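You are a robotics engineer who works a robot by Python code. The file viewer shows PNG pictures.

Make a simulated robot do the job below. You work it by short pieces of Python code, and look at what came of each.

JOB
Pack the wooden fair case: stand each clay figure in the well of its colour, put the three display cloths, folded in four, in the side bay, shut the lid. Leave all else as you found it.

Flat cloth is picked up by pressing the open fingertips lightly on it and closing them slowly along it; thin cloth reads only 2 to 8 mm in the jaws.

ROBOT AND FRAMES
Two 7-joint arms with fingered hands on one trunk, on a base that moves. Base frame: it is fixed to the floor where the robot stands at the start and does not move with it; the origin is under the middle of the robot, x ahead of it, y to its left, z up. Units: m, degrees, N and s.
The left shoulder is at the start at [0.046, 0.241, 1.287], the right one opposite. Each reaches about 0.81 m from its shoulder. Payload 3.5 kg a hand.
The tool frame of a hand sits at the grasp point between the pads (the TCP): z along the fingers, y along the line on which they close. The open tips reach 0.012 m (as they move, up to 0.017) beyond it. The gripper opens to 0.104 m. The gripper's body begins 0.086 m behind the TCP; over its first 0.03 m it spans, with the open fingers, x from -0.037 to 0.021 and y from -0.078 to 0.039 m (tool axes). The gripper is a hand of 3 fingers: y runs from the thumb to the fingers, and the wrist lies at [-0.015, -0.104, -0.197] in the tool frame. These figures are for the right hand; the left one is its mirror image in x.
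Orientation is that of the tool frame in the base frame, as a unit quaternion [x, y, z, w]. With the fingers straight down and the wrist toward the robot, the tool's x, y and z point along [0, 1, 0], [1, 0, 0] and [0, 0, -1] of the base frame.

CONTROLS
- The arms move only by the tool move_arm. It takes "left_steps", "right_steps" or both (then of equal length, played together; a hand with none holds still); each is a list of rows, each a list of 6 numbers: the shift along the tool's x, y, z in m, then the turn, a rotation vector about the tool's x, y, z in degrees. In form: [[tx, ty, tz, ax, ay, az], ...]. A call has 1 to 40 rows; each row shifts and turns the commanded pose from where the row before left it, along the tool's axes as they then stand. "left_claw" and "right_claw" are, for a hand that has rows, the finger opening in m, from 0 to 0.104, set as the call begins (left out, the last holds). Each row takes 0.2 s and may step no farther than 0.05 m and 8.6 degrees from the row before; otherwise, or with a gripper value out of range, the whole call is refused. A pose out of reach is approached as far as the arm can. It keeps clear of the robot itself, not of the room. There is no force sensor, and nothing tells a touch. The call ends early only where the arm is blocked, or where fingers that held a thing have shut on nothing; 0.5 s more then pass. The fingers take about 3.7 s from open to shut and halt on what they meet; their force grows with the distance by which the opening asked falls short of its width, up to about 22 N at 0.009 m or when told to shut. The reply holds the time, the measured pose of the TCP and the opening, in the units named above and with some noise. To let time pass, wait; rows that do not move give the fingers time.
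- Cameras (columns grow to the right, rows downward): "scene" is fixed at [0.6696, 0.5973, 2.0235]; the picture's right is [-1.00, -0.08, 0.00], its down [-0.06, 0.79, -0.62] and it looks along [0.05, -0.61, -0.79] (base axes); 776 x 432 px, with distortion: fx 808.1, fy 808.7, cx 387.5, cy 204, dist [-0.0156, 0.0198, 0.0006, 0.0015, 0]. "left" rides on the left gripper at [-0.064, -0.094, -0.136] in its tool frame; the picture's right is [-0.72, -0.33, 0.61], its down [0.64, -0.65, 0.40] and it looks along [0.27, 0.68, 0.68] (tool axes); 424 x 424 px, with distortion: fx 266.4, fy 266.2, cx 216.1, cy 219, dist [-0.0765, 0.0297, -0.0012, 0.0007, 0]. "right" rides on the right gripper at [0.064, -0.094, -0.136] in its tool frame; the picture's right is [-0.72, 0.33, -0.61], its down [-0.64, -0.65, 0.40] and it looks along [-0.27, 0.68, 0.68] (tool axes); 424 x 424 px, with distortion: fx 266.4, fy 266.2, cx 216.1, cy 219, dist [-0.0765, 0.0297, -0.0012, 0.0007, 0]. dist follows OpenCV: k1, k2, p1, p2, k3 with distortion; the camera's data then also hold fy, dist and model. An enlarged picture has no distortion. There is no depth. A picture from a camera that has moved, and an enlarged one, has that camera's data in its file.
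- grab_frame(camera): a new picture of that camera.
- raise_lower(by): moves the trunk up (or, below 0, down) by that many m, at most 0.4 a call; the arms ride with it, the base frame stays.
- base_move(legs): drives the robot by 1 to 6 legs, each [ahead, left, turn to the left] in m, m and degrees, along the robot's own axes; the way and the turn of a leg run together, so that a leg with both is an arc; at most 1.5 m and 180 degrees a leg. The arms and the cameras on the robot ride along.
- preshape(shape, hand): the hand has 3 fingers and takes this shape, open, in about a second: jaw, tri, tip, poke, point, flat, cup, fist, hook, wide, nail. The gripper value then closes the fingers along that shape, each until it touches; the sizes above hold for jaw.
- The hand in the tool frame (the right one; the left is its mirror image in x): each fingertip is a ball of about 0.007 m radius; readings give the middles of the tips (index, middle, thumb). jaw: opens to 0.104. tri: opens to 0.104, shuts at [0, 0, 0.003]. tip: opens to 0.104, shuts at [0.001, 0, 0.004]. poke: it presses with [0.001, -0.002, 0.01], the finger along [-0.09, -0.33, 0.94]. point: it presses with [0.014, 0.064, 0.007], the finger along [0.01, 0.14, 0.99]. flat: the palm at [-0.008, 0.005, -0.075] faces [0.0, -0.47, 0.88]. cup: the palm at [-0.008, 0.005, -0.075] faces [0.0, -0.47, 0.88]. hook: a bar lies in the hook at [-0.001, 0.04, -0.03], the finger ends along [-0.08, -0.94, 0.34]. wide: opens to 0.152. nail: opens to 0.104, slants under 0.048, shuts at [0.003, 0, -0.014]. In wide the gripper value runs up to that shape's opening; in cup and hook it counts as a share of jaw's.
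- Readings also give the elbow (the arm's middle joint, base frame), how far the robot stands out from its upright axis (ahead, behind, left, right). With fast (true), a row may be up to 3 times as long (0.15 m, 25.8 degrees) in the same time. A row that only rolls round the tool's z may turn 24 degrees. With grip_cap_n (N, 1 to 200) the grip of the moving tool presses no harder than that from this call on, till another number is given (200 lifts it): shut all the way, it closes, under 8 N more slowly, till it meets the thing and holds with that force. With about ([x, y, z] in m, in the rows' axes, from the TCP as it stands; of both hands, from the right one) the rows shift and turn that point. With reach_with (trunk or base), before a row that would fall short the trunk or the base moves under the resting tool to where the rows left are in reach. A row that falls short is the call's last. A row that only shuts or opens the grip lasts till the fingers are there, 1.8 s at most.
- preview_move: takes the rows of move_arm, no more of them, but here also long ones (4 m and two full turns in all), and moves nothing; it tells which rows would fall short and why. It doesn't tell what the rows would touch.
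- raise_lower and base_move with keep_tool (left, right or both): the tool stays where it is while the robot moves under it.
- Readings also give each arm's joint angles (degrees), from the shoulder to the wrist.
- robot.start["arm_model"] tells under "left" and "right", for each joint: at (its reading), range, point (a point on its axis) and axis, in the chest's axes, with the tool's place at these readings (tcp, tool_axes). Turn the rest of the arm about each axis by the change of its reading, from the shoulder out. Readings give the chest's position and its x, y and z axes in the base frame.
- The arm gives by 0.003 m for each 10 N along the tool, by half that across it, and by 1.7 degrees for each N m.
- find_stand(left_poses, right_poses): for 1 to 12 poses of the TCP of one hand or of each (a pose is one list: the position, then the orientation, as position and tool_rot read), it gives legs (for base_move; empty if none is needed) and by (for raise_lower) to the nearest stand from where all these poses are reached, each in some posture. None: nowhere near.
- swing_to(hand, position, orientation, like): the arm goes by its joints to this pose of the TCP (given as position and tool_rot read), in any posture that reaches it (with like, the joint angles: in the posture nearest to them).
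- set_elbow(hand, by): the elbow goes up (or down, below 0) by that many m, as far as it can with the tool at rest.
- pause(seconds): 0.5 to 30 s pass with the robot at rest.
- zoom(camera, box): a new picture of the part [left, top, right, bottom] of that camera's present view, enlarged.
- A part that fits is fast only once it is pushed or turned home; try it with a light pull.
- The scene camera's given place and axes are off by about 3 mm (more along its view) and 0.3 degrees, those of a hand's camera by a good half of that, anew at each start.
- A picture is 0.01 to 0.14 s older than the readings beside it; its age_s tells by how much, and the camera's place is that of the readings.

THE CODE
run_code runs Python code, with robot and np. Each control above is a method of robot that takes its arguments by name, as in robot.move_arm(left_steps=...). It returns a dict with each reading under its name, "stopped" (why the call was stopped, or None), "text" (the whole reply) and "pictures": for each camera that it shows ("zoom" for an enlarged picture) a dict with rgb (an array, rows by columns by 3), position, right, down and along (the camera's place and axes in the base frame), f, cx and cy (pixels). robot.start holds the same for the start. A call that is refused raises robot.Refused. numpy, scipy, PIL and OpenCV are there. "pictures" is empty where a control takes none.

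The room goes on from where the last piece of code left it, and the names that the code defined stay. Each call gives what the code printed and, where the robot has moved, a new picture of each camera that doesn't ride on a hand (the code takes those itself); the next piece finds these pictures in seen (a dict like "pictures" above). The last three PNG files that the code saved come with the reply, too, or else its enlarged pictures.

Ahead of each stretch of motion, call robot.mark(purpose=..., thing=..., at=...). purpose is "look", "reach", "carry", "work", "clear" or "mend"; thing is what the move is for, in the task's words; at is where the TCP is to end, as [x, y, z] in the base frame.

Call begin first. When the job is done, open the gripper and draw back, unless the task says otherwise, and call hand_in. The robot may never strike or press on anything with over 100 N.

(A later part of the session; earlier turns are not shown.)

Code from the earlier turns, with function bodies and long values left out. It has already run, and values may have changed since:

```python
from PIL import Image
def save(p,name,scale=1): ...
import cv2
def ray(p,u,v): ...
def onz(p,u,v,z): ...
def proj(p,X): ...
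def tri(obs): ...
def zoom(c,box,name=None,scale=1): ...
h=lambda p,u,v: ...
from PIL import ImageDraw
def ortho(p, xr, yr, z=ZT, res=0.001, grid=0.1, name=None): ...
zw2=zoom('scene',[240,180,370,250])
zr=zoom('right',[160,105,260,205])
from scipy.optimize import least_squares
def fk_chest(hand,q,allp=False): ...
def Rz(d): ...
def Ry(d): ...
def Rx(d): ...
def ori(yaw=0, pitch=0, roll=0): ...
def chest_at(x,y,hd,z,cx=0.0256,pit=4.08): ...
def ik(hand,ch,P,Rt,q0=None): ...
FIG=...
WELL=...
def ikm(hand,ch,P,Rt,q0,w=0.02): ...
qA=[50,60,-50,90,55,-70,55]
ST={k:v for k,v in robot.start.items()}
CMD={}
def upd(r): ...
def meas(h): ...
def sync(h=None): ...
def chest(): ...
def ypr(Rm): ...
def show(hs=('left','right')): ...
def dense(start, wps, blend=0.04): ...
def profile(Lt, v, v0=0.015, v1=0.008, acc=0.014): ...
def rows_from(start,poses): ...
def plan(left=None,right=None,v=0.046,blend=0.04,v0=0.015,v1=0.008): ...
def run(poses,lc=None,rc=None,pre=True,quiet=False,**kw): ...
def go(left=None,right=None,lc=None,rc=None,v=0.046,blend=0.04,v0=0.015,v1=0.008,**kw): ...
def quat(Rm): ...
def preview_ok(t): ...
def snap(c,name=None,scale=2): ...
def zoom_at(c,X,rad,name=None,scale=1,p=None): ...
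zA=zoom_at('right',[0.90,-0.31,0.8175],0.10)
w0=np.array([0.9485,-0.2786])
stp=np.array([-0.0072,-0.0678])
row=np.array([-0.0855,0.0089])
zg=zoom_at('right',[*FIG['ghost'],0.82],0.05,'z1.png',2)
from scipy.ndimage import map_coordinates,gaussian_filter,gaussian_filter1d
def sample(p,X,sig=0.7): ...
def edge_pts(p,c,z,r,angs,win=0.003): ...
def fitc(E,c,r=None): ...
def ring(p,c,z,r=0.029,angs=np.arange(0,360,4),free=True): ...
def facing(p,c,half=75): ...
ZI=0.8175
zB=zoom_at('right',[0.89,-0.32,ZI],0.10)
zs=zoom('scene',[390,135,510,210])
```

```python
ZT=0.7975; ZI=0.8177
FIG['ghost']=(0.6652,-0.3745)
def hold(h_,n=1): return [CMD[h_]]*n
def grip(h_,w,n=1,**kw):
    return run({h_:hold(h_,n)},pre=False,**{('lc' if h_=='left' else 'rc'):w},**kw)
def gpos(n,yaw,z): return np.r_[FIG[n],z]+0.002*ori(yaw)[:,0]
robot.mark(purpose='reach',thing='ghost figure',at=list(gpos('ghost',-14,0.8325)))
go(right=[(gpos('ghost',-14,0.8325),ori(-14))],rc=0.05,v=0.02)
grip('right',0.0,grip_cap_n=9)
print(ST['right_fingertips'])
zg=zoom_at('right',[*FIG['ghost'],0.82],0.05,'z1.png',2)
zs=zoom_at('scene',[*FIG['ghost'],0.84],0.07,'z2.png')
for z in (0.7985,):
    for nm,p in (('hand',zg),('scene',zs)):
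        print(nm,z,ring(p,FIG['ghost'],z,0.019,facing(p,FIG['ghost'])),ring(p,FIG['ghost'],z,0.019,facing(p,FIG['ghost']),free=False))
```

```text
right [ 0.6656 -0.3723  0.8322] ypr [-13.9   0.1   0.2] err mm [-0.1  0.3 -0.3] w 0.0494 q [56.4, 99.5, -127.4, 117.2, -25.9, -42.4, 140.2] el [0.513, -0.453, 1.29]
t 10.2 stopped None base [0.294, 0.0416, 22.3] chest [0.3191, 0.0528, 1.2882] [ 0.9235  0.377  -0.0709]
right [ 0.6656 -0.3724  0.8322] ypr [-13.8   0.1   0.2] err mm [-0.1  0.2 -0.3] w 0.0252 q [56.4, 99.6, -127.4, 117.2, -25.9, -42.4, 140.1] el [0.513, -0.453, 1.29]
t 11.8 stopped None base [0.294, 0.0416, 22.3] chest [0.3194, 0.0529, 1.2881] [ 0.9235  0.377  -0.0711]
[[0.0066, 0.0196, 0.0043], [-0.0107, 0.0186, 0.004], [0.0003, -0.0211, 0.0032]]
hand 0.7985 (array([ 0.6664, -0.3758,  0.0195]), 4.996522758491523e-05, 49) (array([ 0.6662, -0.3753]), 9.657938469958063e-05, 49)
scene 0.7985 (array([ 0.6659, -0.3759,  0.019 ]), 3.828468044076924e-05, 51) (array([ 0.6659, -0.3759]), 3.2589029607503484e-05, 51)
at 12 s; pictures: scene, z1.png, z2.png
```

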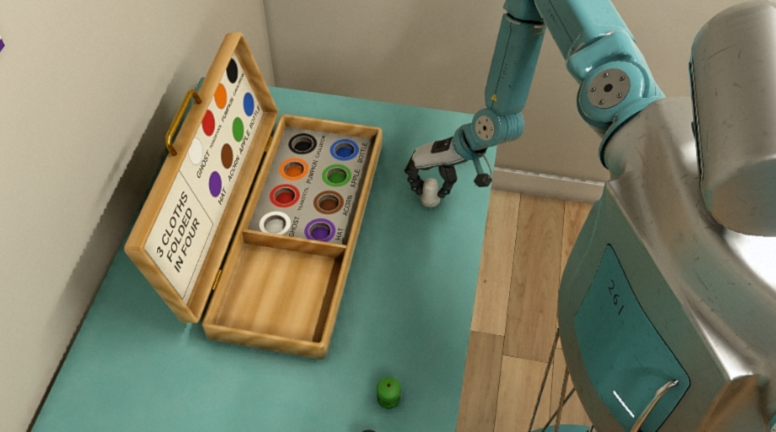

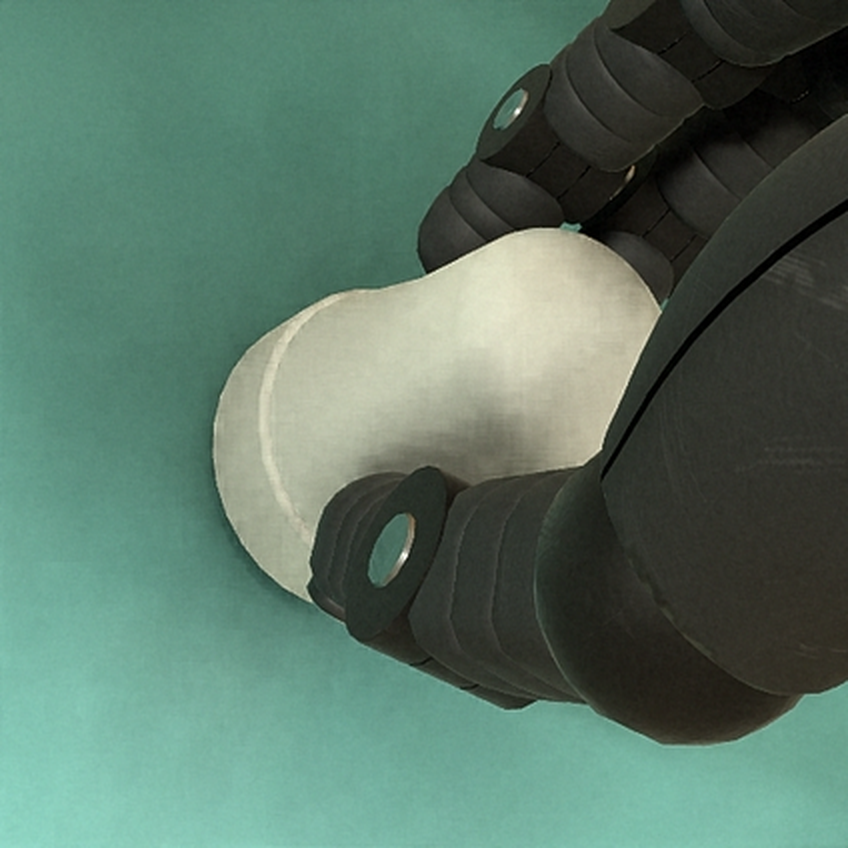

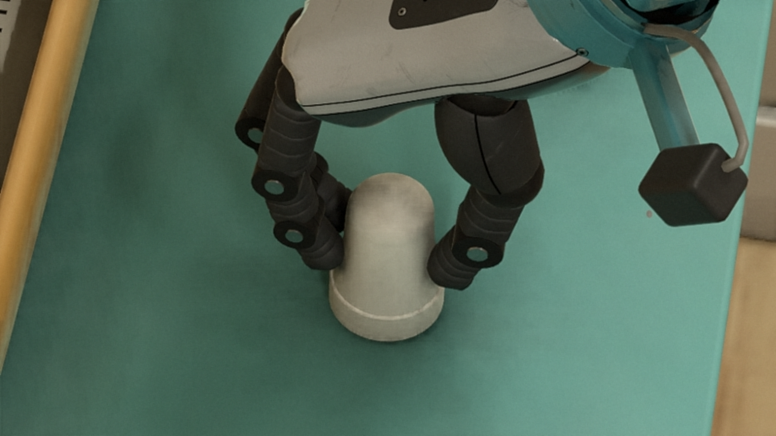

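```python
WELL={k:np.array(v)+[0.0003,0.0003] for k,v in WELL.items()}
YW=-14
off=np.array([-0.0005,-0.0023])
zg0=0.8322
tw=np.r_[WELL['ghost']-off,zg0+(ZI-ZT)+0.005]
robot.mark(purpose='carry',thing='ghost figure',at=[tw[0],tw[1],zg0+0.006])
p0=CMD['right'][0]
go(right=[([p0[0]+0.02,p0[1]+0.005,0.915],ori(YW)),([tw[0],tw[1],0.915],None),(tw,None)],blend=0.03)
def check_insert(n,zb,hand='right',tag=True):
    c=WELL[n]; out={}
    for nm,cam,rad in (('hand',hand,0.045),('scene','scene',0.05)):
        p=zoom_at(cam,[*c,ZI+0.01],rad)
        xr,e,k=ring(p,c+(np.array([0.002,-0.0017]) if cam=='scene' else 0),ZI,0.029,facing(p,c,110),free=False)
        xb,e2,k2=ring(p,xr,zb,0.019,facing(p,c,70),free=False)
        d=p['position']-np.r_[c,ZI]
        out[nm]=(xb-xr,-d[:2]/d[2],p,xr,xb)
        print(nm,'ring',xr,round(e*1000,2),k,'base',xb,round(e2*1000,2),k2,'diff mm',np.round((xb-xr)*1000,2))
    # diff = true offset + slope*(dz): solve
    A=np.vstack([np.c_[np.eye(2),out[k][1]] for k in out]); b=np.concatenate([out[k][0] for k in out])
    s=np.linalg.lstsq(A,b,rcond=None)[0]; print('offset mm, dz',np.round(s*1000,2),'res',np.round((A@s-b)*1000,2))
    ims=[]
    for k in out:
        p,xr,xb=out[k][2:]; im=p['rgb'].copy(); a=np.radians(np.arange(0,360,6))
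        for cc,r,z,col in ((xr,0.029,ZI,(0,255,255)),(xr,0.020,ZI,(0,255,255)),(xb,0.019,zb,(255,0,255))):
            for u,v in proj(p,np.c_[cc[0]+r*np.cos(a),cc[1]+r*np.sin(a),np.full(len(a),z)]): cv2.circle(im,(int(round(u)),int(round(v))),1,col,-1)
        if im.shape[1]>500: im=im[:424,176:600]
        ims.append(im)
    Image.fromarray(np.hstack(ims)).resize((1272,636),Image.LANCZOS).save('ins.png')
    return s
s=check_insert('ghost',ZI+0.006)
```

```text
STOPPED time: 13.6
left_position: [0.7403, 0.6396, 1.12]
left_tool_rot: [0.557, 0.83, -0.001, 0.0]
left_gripper_width: 0.1036
left_shape: jaw
left_fingertips: [[-0.0054, 0.0583, 0.0032], [0.0113, 0.0593, 0.0043], [-0.0002, -0.0579, 0.0012]]
left_joint angles: [91.7, 50.4, -79.4, 68.3, 73.5, -62.4, 19.7]
left_elbow: [0.364, 0.562, 1.283]
right_position: [0.8511, -0.3103, 0.9143]
right_tool_rot: [0.787, 0.617, -0.001, -0.003]
right_gripper_width: 0.0062
right_shape: jaw
right_fingertips: [[0.007, 0.0093, 0.0038], [-0.0112, 0.0093, 0.0041], [-0.0005, -0.0107, 0.0029]]
right_joint angles: [50.3, 91.1, -82.2, 108.0, 31.9, -43.7, 87.8]
right_elbow: [0.561, -0.435, 1.274]
right joints allow a turn about the tool's z of: [140.0, -20.0]
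trunk travel left (down, up): [-0.382, 0.372]
robot x, y, heading: [0.294, 0.0416, 22.3]
stands out: [0.71, 0.24, 0.52, 0.6]
chest position: [0.3202, 0.0531, 1.2881]
chest axes: [[0.9235, 0.3769, -0.0718], [-0.3779, 0.9258, 0.0001], [0.0665, 0.0271, 0.9974]]
stopped in row 7 (right hand): the held thing left the tool; the commanded pose is now the measured one
right [ 0.8511 -0.3103  0.9143] ypr [-13.8  -0.3   0.1] err mm [0. 0. 0.] w 0.0062 q [50.3, 91.1, -82.2, 108.0, 31.9, -43.7, 87.8] el [0.561, -0.435, 1.274]
t 13.6 stopped stopped in row 7 (right hand): the held thing left the tool; the commanded pose is now the measured one base [0.294, 0.0416, 22.3] chest [0.3202, 0.0531, 1.2881] [ 0.9235  0.3769 -0.0718]
hand ring [ 0.9493 -0.2783] 0.0 74 base [ 0.9474 -0.2743] 0.64 47 diff mm [-1.88  4.03]
scene ring [ 0.9507 -0.2797] 0.0 71 base [ 0.9481 -0.2783] 0.94 43 diff mm [-2.65  1.45]
offset mm, dz [-3.87  4.3   3.26] res [ 0.46 -0.47 -0.46  0.47]
at 14 s; pictures: scene, ins.png
```

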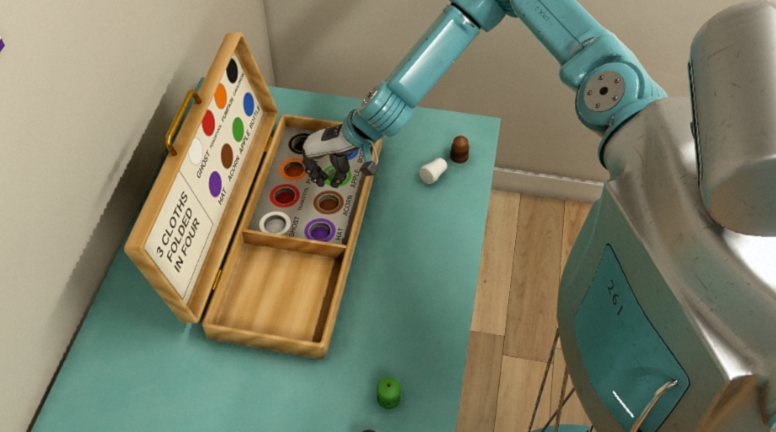

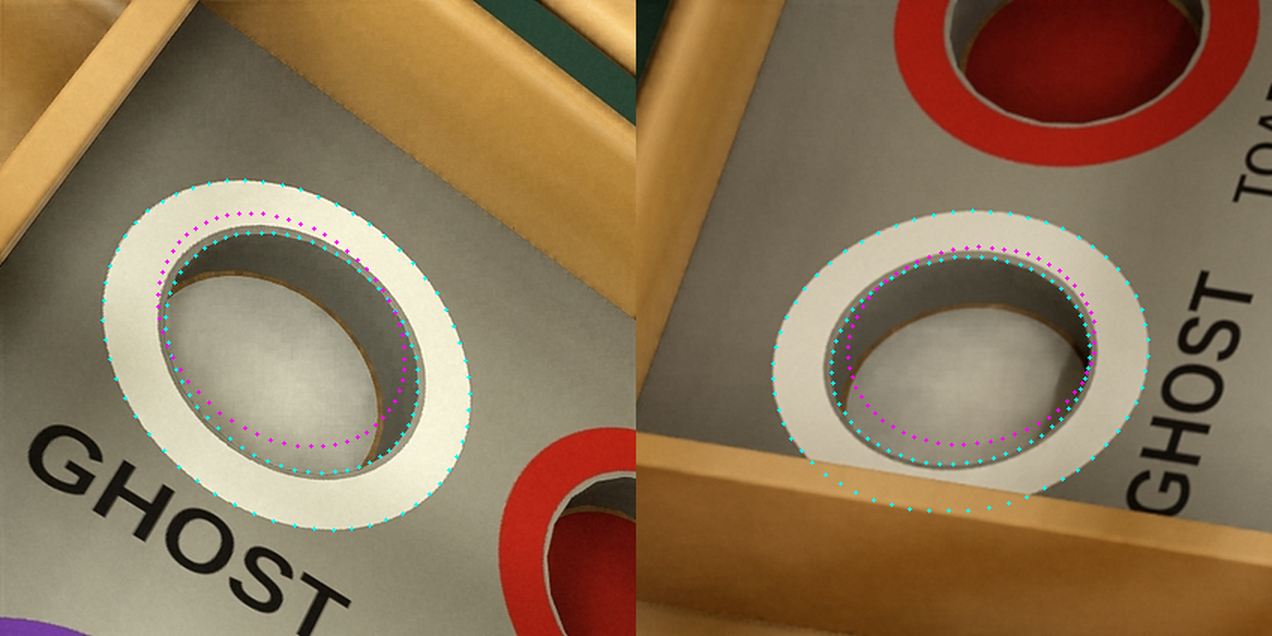

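```python
zs=zoom_at('scene',[0.655,-0.43,0.815],0.06,'z1.png')
ortho(zs,(0.58,0.73),(-0.53,-0.35),z=ZT+0.017,res=0.0002,grid=0.01,name='o1.png');
pr=snap('right','r.png')
```

```text
at 14 s; pictures: z1.png, o1.png, r.png
```

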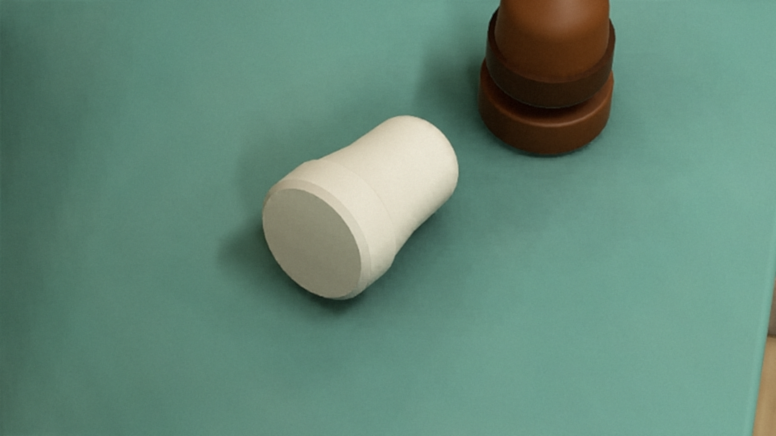

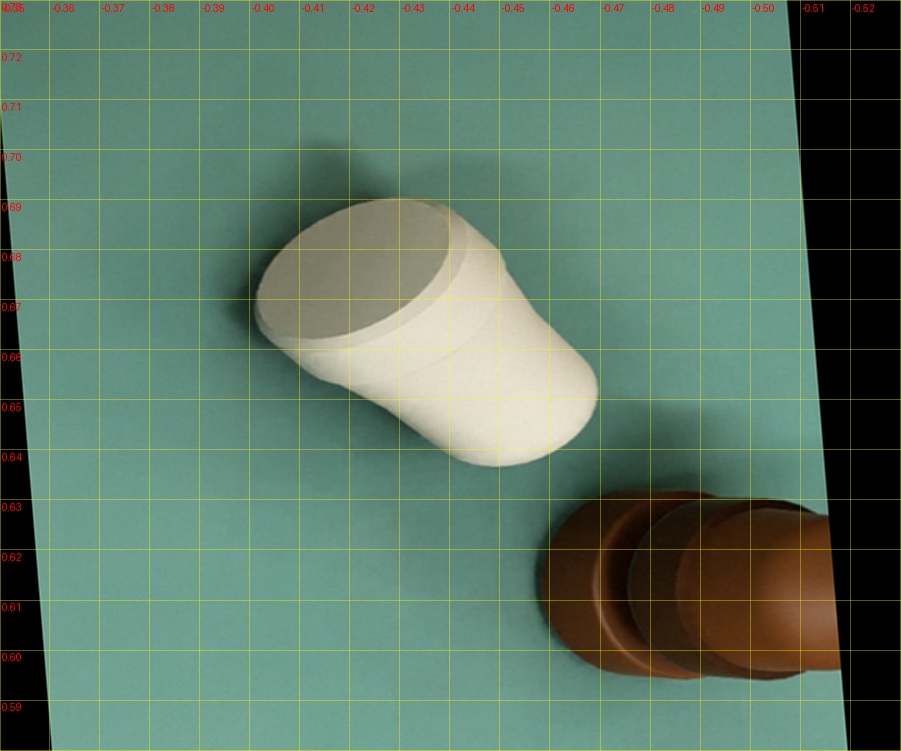

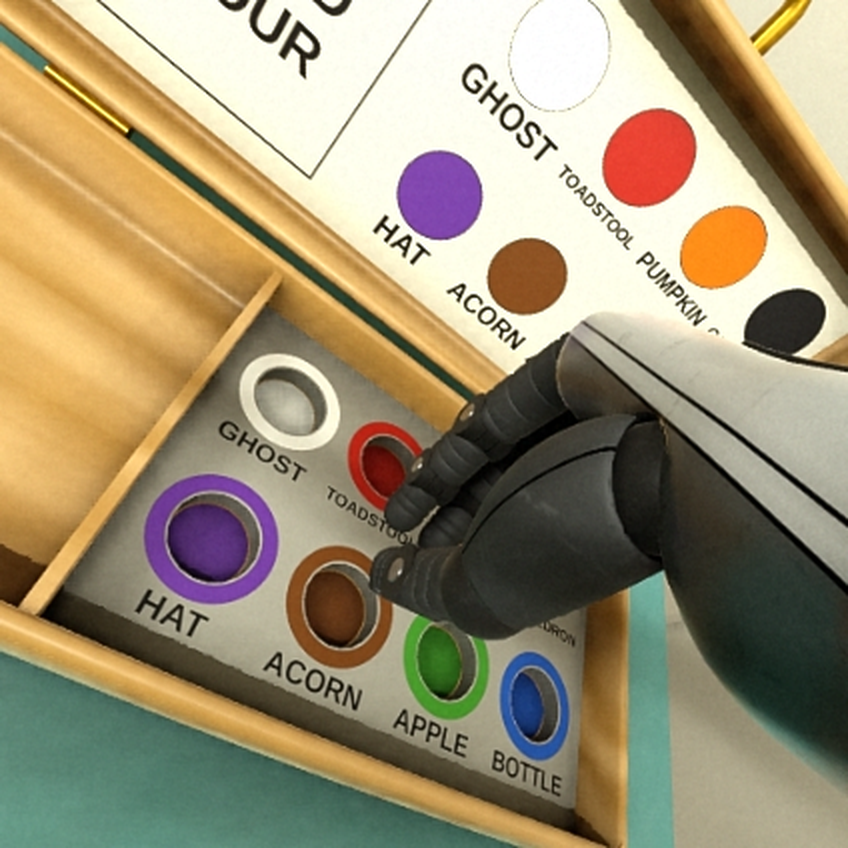

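```python
ZT=0.7965
zs=zoom_at('scene',[0.61,-0.49,0.825],0.045,'z1.png')
x,e,k=ring(zs,(0.612,-0.492),ZT+0.002,0.019,facing(zs,FIG['acorn']),free=False); print(x,e,k)
# heights of the rims on the near side, from the scene picture
c=x; d=zs['position'][:2]-c; d/=np.linalg.norm(d)
im=Image.fromarray(zs['rgb']).resize((1552,872),Image.LANCZOS); dr=ImageDraw.Draw(im)
for zz in range(0,62,5):
    for sg in (1,-1):
        u,v=proj(zs,[c[0]+sg*0.018*d[1],c[1]-sg*0.018*d[0],ZT+zz/1000])[0]*2; dr.line([(u-6,v),(u+6,v)],fill=(255,255,0)); dr.text((u+12*(1 if sg<0 else -2),v-5),str(zz),fill=(255,255,0))
    u,v=proj(zs,[*(c+0.018*d),ZT+zz/1000])[0]*2; dr.line([(u-6,v),(u+6,v)],fill=(0,255,255)); dr.text((u+8,v-5),str(zz),fill=(0,255,255))
im.save('z1.png')
for yaw in (-15,-25,-35,-45):
    q,e,m,el=ikm('right',chest(),[*FIG['acorn'],0.824],ori(yaw),ST['right_joint angles']); print(yaw,np.round(q),round(e,4),round(m),el.round(2))
```

```text
[ 0.6134 -0.4898] 0.0001342905822639337 51
-15 [  66.  107. -146.  100.  -59.  -32.  171.] 0.0016 1 [ 0.47 -0.46  1.3 ]
-25 [  55.  103. -139.  103.  -45.  -38.  171.] 0.0 1 [ 0.49 -0.46  1.3 ]
-35 [  49.  102. -133.  106.  -32.  -42.  169.] 0.0 3 [ 0.5  -0.46  1.3 ]
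-45 [  50.  101. -131.  108.  -19.  -44.  166.] 0.0 6 [ 0.51 -0.45  1.3 ]
at 14 s; pictures: z1.png
```

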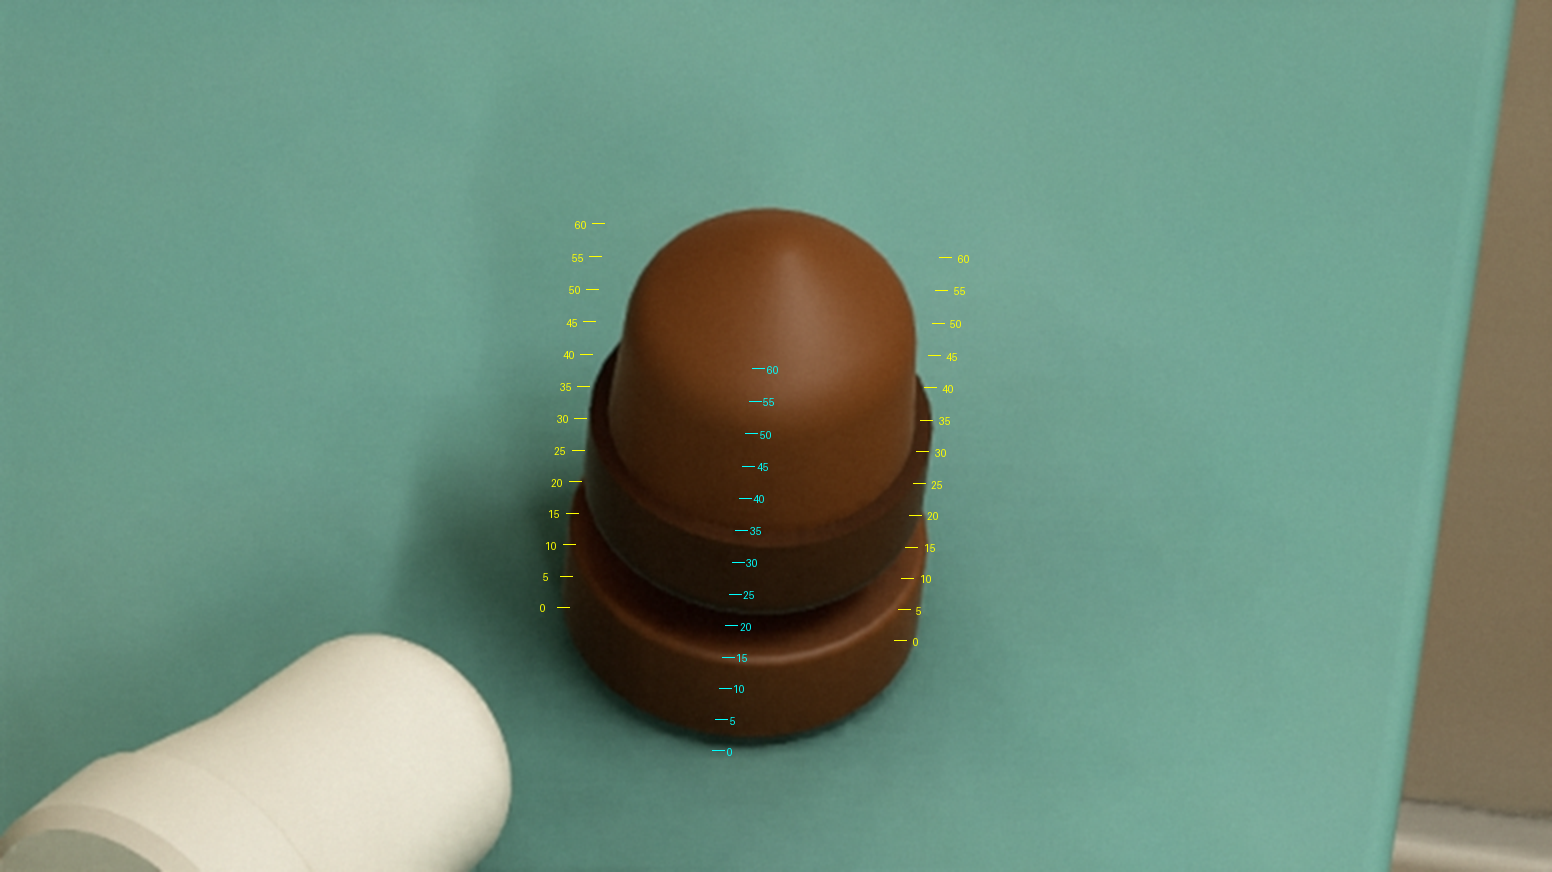

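```python
FIG['acorn']=(0.611,-0.489)
# ghost's axis from the scene picture
zs=zoom_at('scene',[0.655,-0.435,0.815],0.045)
Image.fromarray(zs['rgb']).resize((1552,872),Image.LANCZOS).save('z1.png'); ZG=zs
cp,cR=chest()
for dz in (0,-0.05,-0.1):
    ch=(cp+[0,0,dz],cR); print(dz)
    q,e,m,el=ikm('right',ch,[*FIG['acorn'],0.8265],ori(-35),[56,100,-127,117,-26,-42,140]); print(' acorn',np.round(q),round(e,4),round(m),el.round(2))
    for roll in (35,45,55):
        q=[56,100,-127,117,-26,-42,140]
        for rr in np.linspace(0,roll,4): q,e,m,el=ikm('right',ch,[0.657,-0.443,0.812],ori(-37,0,rr),q)
        print(' ghost',roll,np.round(q),round(e,4),round(m),el.round(2),ori(-37,0,roll)[:,2])
    for roll in (-35,-45):
      for P,yaw in (([*WELL['ghost'],0.84],-10),([0.72,-0.25,0.83],-10)):
        q=[33,63,-52,74,35,-42,63]
        for rr in np.linspace(0,roll,4): q,e,m,el=ikm('right',ch,P,ori(yaw,0,rr),q)
        print(' up',P[0],roll,np.round(q),round(e,4),round(m),el.round(2))
```

```text
0
 acorn [  51.  103. -134.  107.  -31.  -41.  167.] 0.0 5 [ 0.5  -0.46  1.3 ]
 ghost 35 [ 121.  146. -146.   88.  -53.   14.  155.] 0.0114 1 [ 0.31 -0.41  1.16] [ 0.3452  0.4581 -0.8192]
 ghost 45 [ 126.  146. -146.   77.  -31.   27.  137.] 0.019 1 [ 0.32 -0.4   1.14] [ 0.4255  0.5647 -0.7071]
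 ghost 55 [ 135.  146. -146.   61.  -26.   45.  132.] 0.0252 1 [ 0.34 -0.39  1.11] [ 0.493   0.6542 -0.5736]
 up 0.9488 -35 [ 45.  48. -63.  67.  13. -72.  56.] 0.0 43 [ 0.65 -0.3   1.13]
 up 0.72 -35 [  50.   63. -103.  117.   13.  -98.   98.] 0.0 17 [ 0.63 -0.36  1.17]
 up 0.9488 -45 [ 48.  42. -67.  60.   8. -77.  53.] 0.0 38 [ 0.66 -0.27  1.12]
 up 0.72 -45 [  62.   53. -119.  111.   22. -104.  101.] 0.0 11 [ 0.67 -0.31  1.17]
-0.05
 acorn [  56.  116. -128.  115.  -24.  -34.  150.] 0.0 19 [ 0.44 -0.46  1.29]
 ghost 35 [ 107.  142. -145.   98.   -8.    6.  120.] 0.0 2 [ 0.31 -0.43  1.16] [ 0.3452  0.4581 -0.8192]
 ghost 45 [ 113.  144. -146.   90.   -3.   20.  117.] 0.0 1 [ 0.3  -0.42  1.14] [ 0.4255  0.5647 -0.7071]
 ghost 55 [ 120.  146. -146.   80.   -7.   33.  123.] 0.0059 1 [ 0.31 -0.41  1.11] [ 0.493   0.6542 -0.5736]
 up 0.9488 -35 [ 47.  54. -62.  77.  16. -79.  53.] 0.0 36 [ 0.65 -0.32  1.1 ]
 up 0.72 -35 [  73.   65. -123.  126.   21. -100.  103.] 0.0 15 [ 0.65 -0.36  1.17]
 up 0.9488 -45 [ 50.  48. -66.  72.  11. -85.  50.] 0.0 30 [ 0.66 -0.29  1.09]
 up 0.72 -45 [  74.   56. -126.  121.   27. -108.  103.] 0.0 7 [ 0.68 -0.32  1.16]
-0.1
 acorn [  46.  124. -117.  121.  -20.  -30.  147.] 0.0 23 [ 0.43 -0.45  1.29]
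 ghost 35 [  96.  141. -136.  106.    6.    4.  112.] 0.0 6 [ 0.3  -0.44  1.16] [ 0.3452  0.4581 -0.8192]
 ghost 45 [  94.  136. -143.   99.   42.   21.   85.] 0.0 4 [ 0.33 -0.45  1.17] [ 0.4255  0.5647 -0.7071]
 ghost 55 [ 103.  140. -146.   90.   24.   31.  104.] 0.0 1 [ 0.31 -0.43  1.13] [ 0.493   0.6542 -0.5736]
 up 0.9488 -35 [ 50.  58. -60.  84.  20. -85.  50.] 0.0 30 [ 0.65 -0.33  1.07]
 up 0.72 -35 [  81.   70. -123.  134.   25. -104.   98.] 0.0 10 [ 0.64 -0.37  1.14]
 up 0.9488 -45 [ 54.  53. -66.  80.  14. -90.  47.] 0.0 25 [ 0.66 -0.31  1.06]
 up 0.72 -45 [  83.   61. -128.  130.   31. -112.  100.] 0.0 3 [ 0.67 -0.33  1.14]
at 14 s; pictures: z1.png
```

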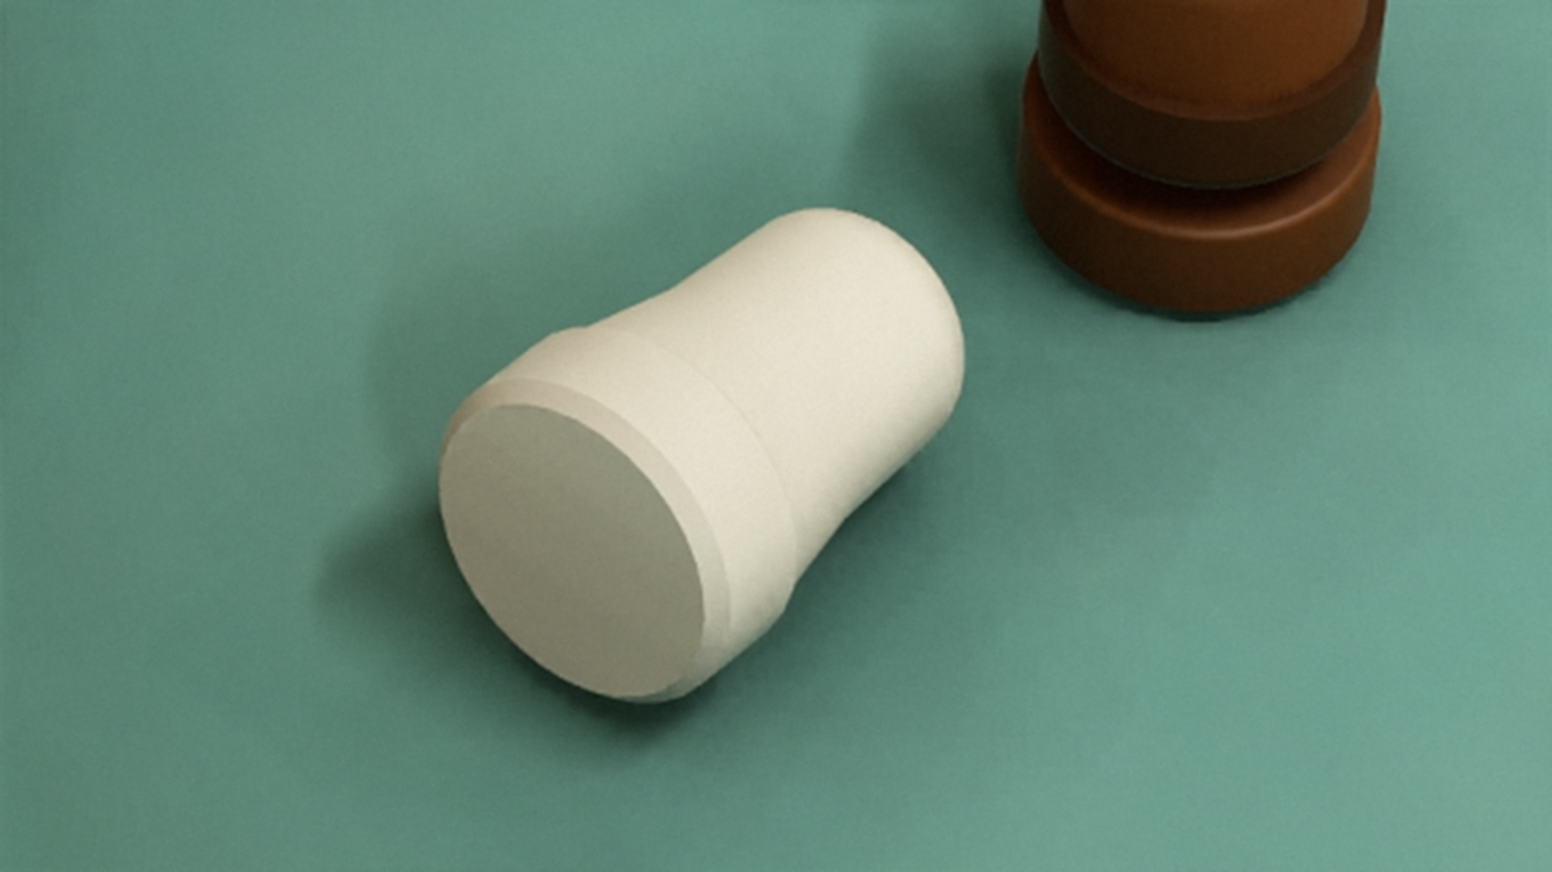

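```python
# bottom face rim (r=17 mm) in the 2x picture
pts=np.array([(441,490),(462,425),(505,404),(560,415),(620,455),(670,515),(703,600),(695,665),(650,696),(580,685),(510,640),(460,570)])/2-0.25
def gfit(x):
    c=np.array([x[0],x[1],ZT+0.019*np.cos(x[3])+0.0003]); a=np.array([np.cos(x[2])*np.cos(x[3]),np.sin(x[2])*np.cos(x[3]),-np.sin(x[3])])
    out=[]
    for u,v in pts:
        o,d=ray(ZG,u,v); X=o+d*((c-o)@a)/(d@a); out.append((np.linalg.norm(X-c)-x[4])*1000)
    return out
s=least_squares(gfit,[0.676,-0.42,np.radians(-127),0.05,0.017]); print(s.x[:2],np.degrees(s.x[2:4]),s.x[4],np.round(s.fun,2))
for L_ in (0.040,0.044):
  x=s.x;c=np.array([x[0],x[1],ZT+0.019]); a=np.array([np.cos(x[2])*np.cos(x[3]),np.sin(x[2])*np.cos(x[3]),-np.sin(x[3])]); print(proj(ZG,c+a*L_)*2)
print(onz(ZG,840/2,335/2,ZT+0.0148), ZG['f']*0.0145/1.59*2)
for st in [(0.294,0.0416,0,1.19),(0.32,-0.04,0,1.19),(0.32,-0.04,-8,1.19),(0.3,-0.05,5,1.19),(0.3,-0.05,5,1.24)]:
    ch=chest_at(*st); print(st)
    q,e,m,el=ikm('right',ch,[*FIG['acorn'],0.8265],ori(-35),[56,100,-127,117,-26,-42,140]); print(' acorn',np.round(q),round(e,4),round(m),el.round(2))
    for roll in (50,):
        for rr in np.linspace(0,roll,5): q,e,m,el=ikm('right',ch,[0.657,-0.443,0.812],ori(-37,0,rr),q)
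        print(' ghost',roll,np.round(q),round(e,4),round(m),el.round(2))
    for P,yaw in (([*WELL['ghost'],0.84],-10),([0.72,-0.38,0.83],-20)):
        q=[33,63,-52,74,35,-42,63]
        for rr in np.linspace(0,-40,4): q,e,m,el=ikm('right',ch,P,ori(yaw,0,rr),q)
        print(' up',P[0],np.round(q),round(e,4),round(m),el.round(2))
```

```text
[ 0.6763 -0.4191] [-126.1491    7.2512] 0.017360528115369454 [-0.26 -0.07  0.19  0.1  -0.11 -0.15  0.04  0.22 -0.07 -0.31  0.25  0.16]
[[808.2104 363.9063]]
[[831.6281 345.2557]]
[ 0.6497 -0.4546  0.8113] 139.5903144654088
(0.294, 0.0416, 0, 1.19)
 acorn [ 61. 102. -98. 119.  23. -42.  94.] 0.0 25 [ 0.31 -0.5   1.2 ]
 ghost 50 [  66.   93. -123.   97.   81.   29.   63.] 0.0 24 [ 0.34 -0.5   1.17]
 up 0.9488 [ 70.  15. -77.  43.  15. -73.  39.] 0.0 38 [ 0.61 -0.25  1.07]
 up 0.72 [  75.   57. -106.  110.   24.  -96.   74.] 0.0 19 [ 0.51 -0.44  1.12]
(0.32, -0.04, 0, 1.19)
 acorn [  65.   99. -106.  135.   13.  -58.  105.] 0.0 9 [ 0.34 -0.58  1.19]
 ghost 50 [  99.  106. -146.  120.  -40.  -17.  171.] 0.0277 1 [ 0.3  -0.58  1.16]
 up 0.9488 [ 69.   9. -79.  49.  14. -84.  45.] 0.0 31 [ 0.64 -0.3   1.07]
 up 0.72 [  90.   40. -127.  116.   39. -101.   96.] 0.0 14 [ 0.61 -0.46  1.15]
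(0.32, -0.04, -8, 1.19)
 acorn [  75.   87. -111.  131.   19.  -61.   99.] 0.0 13 [ 0.32 -0.59  1.17]
 ghost 50 [-33.  68.  -4. 112. -26.  -7. 147.] 0.0 25 [ 0.25 -0.55  1.08]
 up 0.9488 [ 74. -15. -87.  13.  21. -65.  39.] 0.0002 8 [ 0.61 -0.22  1.09]
 up 0.72 [  91.   29. -126.  108.   40.  -98.   91.] 0.0 17 [ 0.58 -0.45  1.15]
(0.3, -0.05, 5, 1.19)
 acorn [  62.  102. -106.  136.   12.  -59.  110.] 0.0 8 [ 0.36 -0.59  1.2 ]
 ghost 50 [ 100.  111. -146.  120.  -41.  -16.  171.] 0.0265 1 [ 0.3  -0.58  1.16]
 up 0.9488 [ 69.  13. -77.  49.  14. -84.  45.] 0.0 31 [ 0.64 -0.3   1.07]
 up 0.72 [  90.   44. -127.  116.   40. -101.   97.] 0.0 14 [ 0.61 -0.46  1.15]
(0.3, -0.05, 5, 1.24)
 acorn [  64.   94. -116.  128.    3.  -58.  119.] 0.0 16 [ 0.39 -0.59  1.23]
 ghost 50 [  93.  100. -146.  118.  -35.  -25.  171.] 0.0546 1 [ 0.36 -0.59  1.22]
 up 0.9488 [ 65.   7. -77.  35.  11. -75.  47.] 0.0 30 [ 0.63 -0.27  1.1 ]
 up 0.72 [  81.   42. -125.  108.   35.  -99.   97.] 0.0 16 [ 0.61 -0.45  1.17]
at 14 s; pictures: none, as the robot has not moved
```

```python
robot.mark(purpose='reach',thing='apple figure',at=[*FIG['apple'],0.83])
go(right=[([0.74,0.0,0.92],ori(25)),([*FIG['apple'],0.885],ori(28))],rc=0.062)
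pr=snap('right','r.png')
def profile_img(p,c,name,sc=2,r=0.019):
    c=np.array(c); d=p['position'][:2]-c; d/=np.linalg.norm(d)
    im=Image.fromarray(p['rgb']); im=im.resize((im.width*sc,im.height*sc),Image.LANCZOS); dr=ImageDraw.Draw(im)
    for zz in range(0,66,5):
        for sg in (1,-1):
            u,v=(proj(p,[c[0]+sg*r*d[1],c[1]-sg*r*d[0],ZT+zz/1000])[0]+0.25)*sc; dr.ellipse([u-2,v-2,u+2,v+2],fill=(255,255,0)); dr.text((u+5,v-5),str(zz),fill=(255,255,0))
        u,v=(proj(p,[*(c+r*d),ZT+zz/1000])[0]+0.25)*sc; dr.ellipse([u-2,v-2,u+2,v+2],fill=(0,255,255)); dr.text((u+5,v-5),str(zz),fill=(0,255,255))
    a=np.radians(np.arange(0,360,5))
    for u,v in (proj(p,np.c_[c[0]+r*np.cos(a),c[1]+r*np.sin(a),np.full(len(a),ZT+0.002)])+0.25)*sc: dr.ellipse([u-1,v-1,u+1,v+1],fill=(255,0,255))
    im.save(name)
def locate(n,name=None,cam='right'):
    p=zoom_at(cam,[*FIG[n],ZT+0.025],0.045)
    x,e,k=ring(p,FIG[n],ZT+0.002,0.019,facing(p,FIG[n],70),free=False); print(n,x,round(e*1000,2),k,'was',FIG[n])
    if name: profile_img(p,x,name)
    return x
xa=locate('apple','z1.png'); xc=locate('cauldron','z2.png')
```

```text
right [0.7107 0.0408 0.885 ] ypr [27.7  0.4  0.1] err mm [-0.8  0.   0. ] w 0.061 q [50.2, 48.9, -86.9, 125.6, 11.9, -73.8, 80.9] el [0.655, -0.295, 1.136]
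t 16.4 stopped None base [0.294, 0.0416, 22.3] chest [0.3193, 0.0527, 1.2888] [ 0.9235  0.377  -0.0707]
apple [0.7115 0.0418] 0.1 47 was (0.7115, 0.0408)
cauldron [0.7346 0.1358] 0.09 47 was (0.737, 0.135)
at 16 s; pictures: scene, r.png, z1.png, z2.png
```

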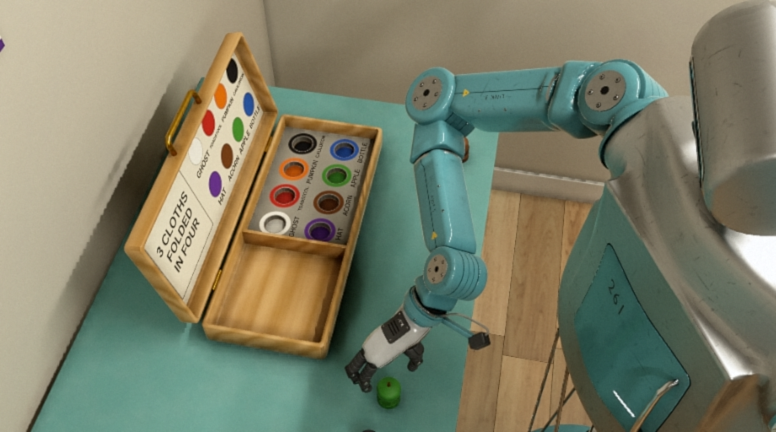

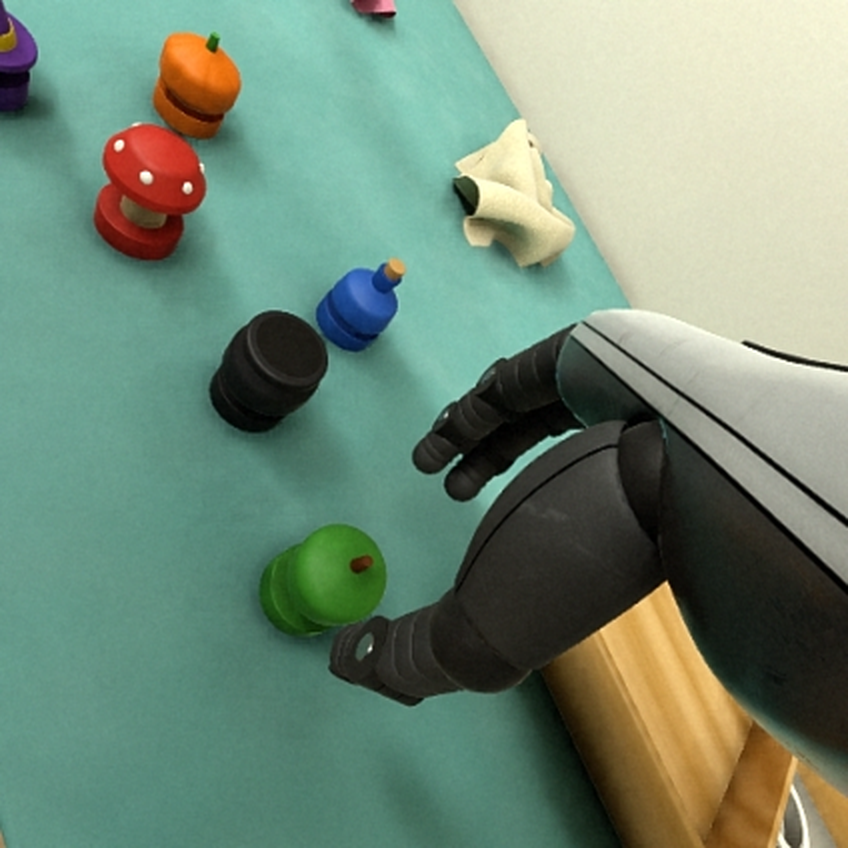

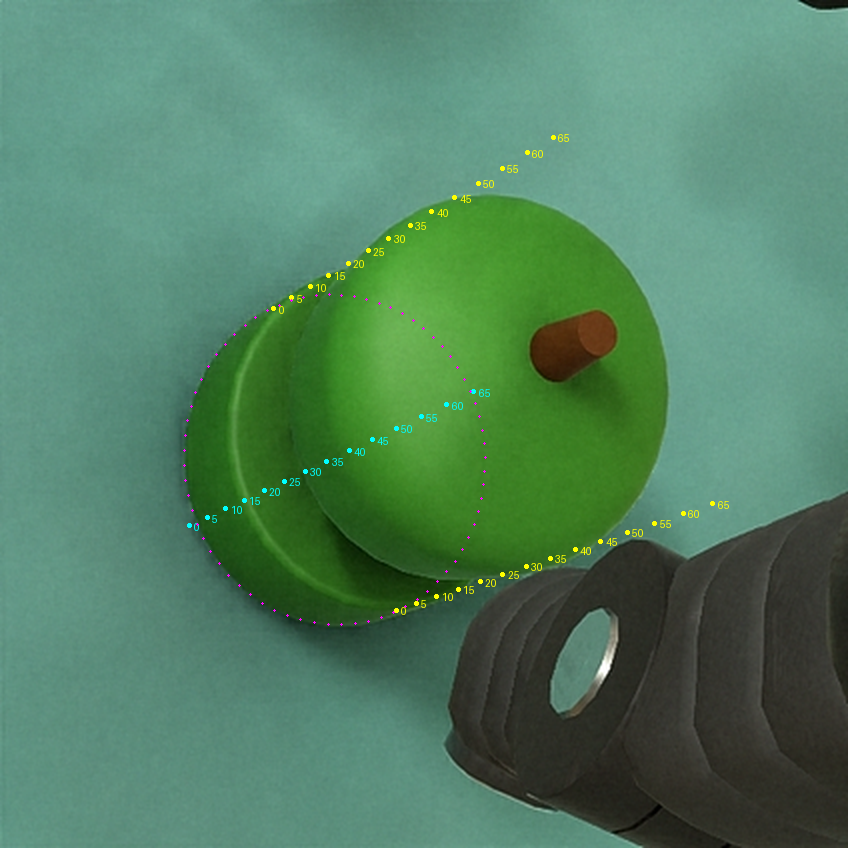

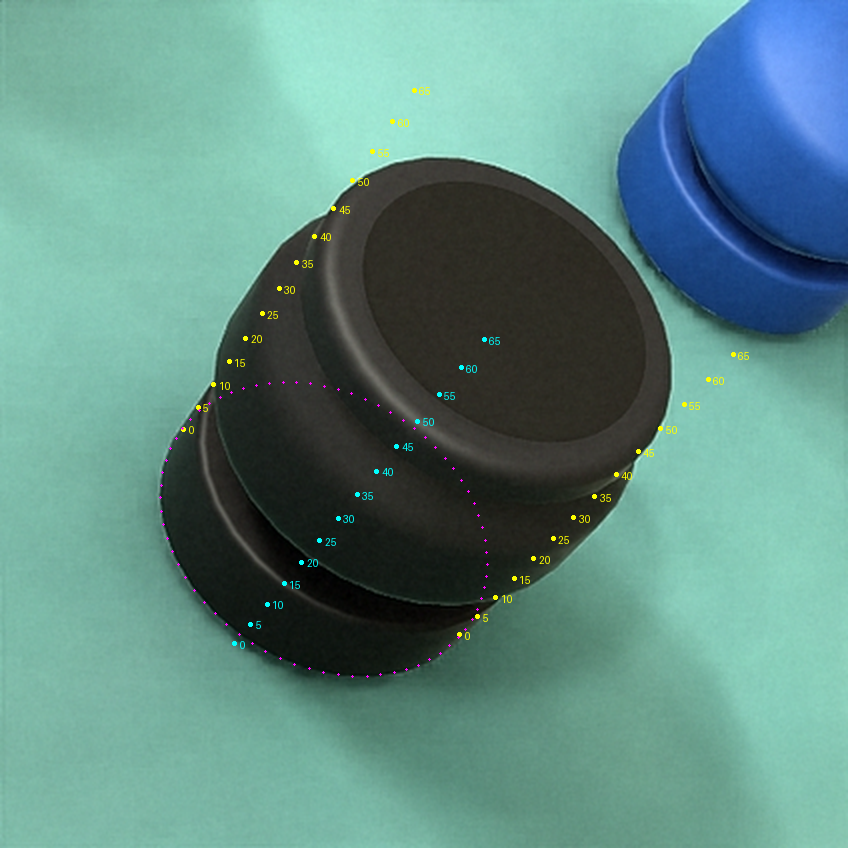

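```python
FIG['apple']=(0.7111,0.0417); FIG['cauldron']=(0.7345,0.1352)
for n in ['bottle','toadstool','pumpkin']:
    FIG[n]=tuple(locate(n,n+'.png'))
ims=[Image.open(n+'.png').resize((636,636)) for n in ['bottle','toadstool','pumpkin']]
Image.fromarray(np.hstack([np.array(i) for i in ims])).save('prof.png')
g=gpos('apple',28,0.8325)
robot.mark(purpose='reach',thing='apple figure',at=list(g))
go(right=[(g,ori(28))],rc=0.054,v=0.02)
grip('right',0.0,grip_cap_n=15); print(ST['right_fingertips'])
za=zoom_at('right',[*FIG['apple'],0.82],0.05)
robot.mark(purpose='carry',thing='apple figure',at=[*WELL['apple'],0.84])
go(right=[(g+[0,0,0.012],None)],v=0.006); print(ST['right_fingertips'])
zb=zoom_at('right',[*FIG['apple'],0.832],0.05)
Image.fromarray(np.hstack([za['rgb'],zb['rgb']])).save('z1.png')
zs=zoom_at('scene',[*FIG['apple'],0.84],0.06,'z2.png')
```

```text
bottle [0.8159 0.1647] 0.14 47 was (0.819, 0.165)
toadstool [0.721  0.2351] 0.15 47 was (0.723, 0.236)
pumpkin [0.7851 0.3221] 0.09 47 was (0.788, 0.32)
right [0.7099 0.0434 0.8326] ypr [27.9  0.3  0.2] err mm [-0.3 -0.1  0.1] w 0.0541 q [44.9, 45.7, -88.2, 116.7, 5.4, -67.7, 82.6] el [0.643, -0.286, 1.113]
t 17.7 stopped None base [0.294, 0.0416, 22.3] chest [0.3193, 0.0528, 1.2888] [ 0.9235  0.377  -0.0707]
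right [0.7101 0.0432 0.8325] ypr [27.7  0.4  0.1] err mm [-0.1 -0.3  0. ] w 0.0288 q [44.9, 45.7, -88.2, 116.7, 5.4, -67.7, 82.6] el [0.643, -0.286, 1.113]
t 19.5 stopped None base [0.294, 0.0416, 22.3] chest [0.3194, 0.0528, 1.2888] [ 0.9235  0.377  -0.0708]
[[0.0065, 0.0199, 0.0035], [-0.0103, 0.0207, 0.0043], [-0.0002, -0.0236, 0.0027]]
right [0.71   0.0431 0.8447] ypr [27.7  0.4  0.1] err mm [-0.2 -0.4  0.2] w 0.0286 q [47.0, 46.5, -89.1, 119.1, 6.9, -69.3, 82.9] el [0.648, -0.288, 1.12]
t 20.3 stopped None base [0.294, 0.0416, 22.3] chest [0.3196, 0.053, 1.2881] [ 0.9235  0.377  -0.0713]
[[0.0065, 0.0199, 0.0035], [-0.0103, 0.0207, 0.0043], [-0.0002, -0.024, 0.0039]]
at 20 s; pictures: scene, prof.png, z1.png, z2.png
```

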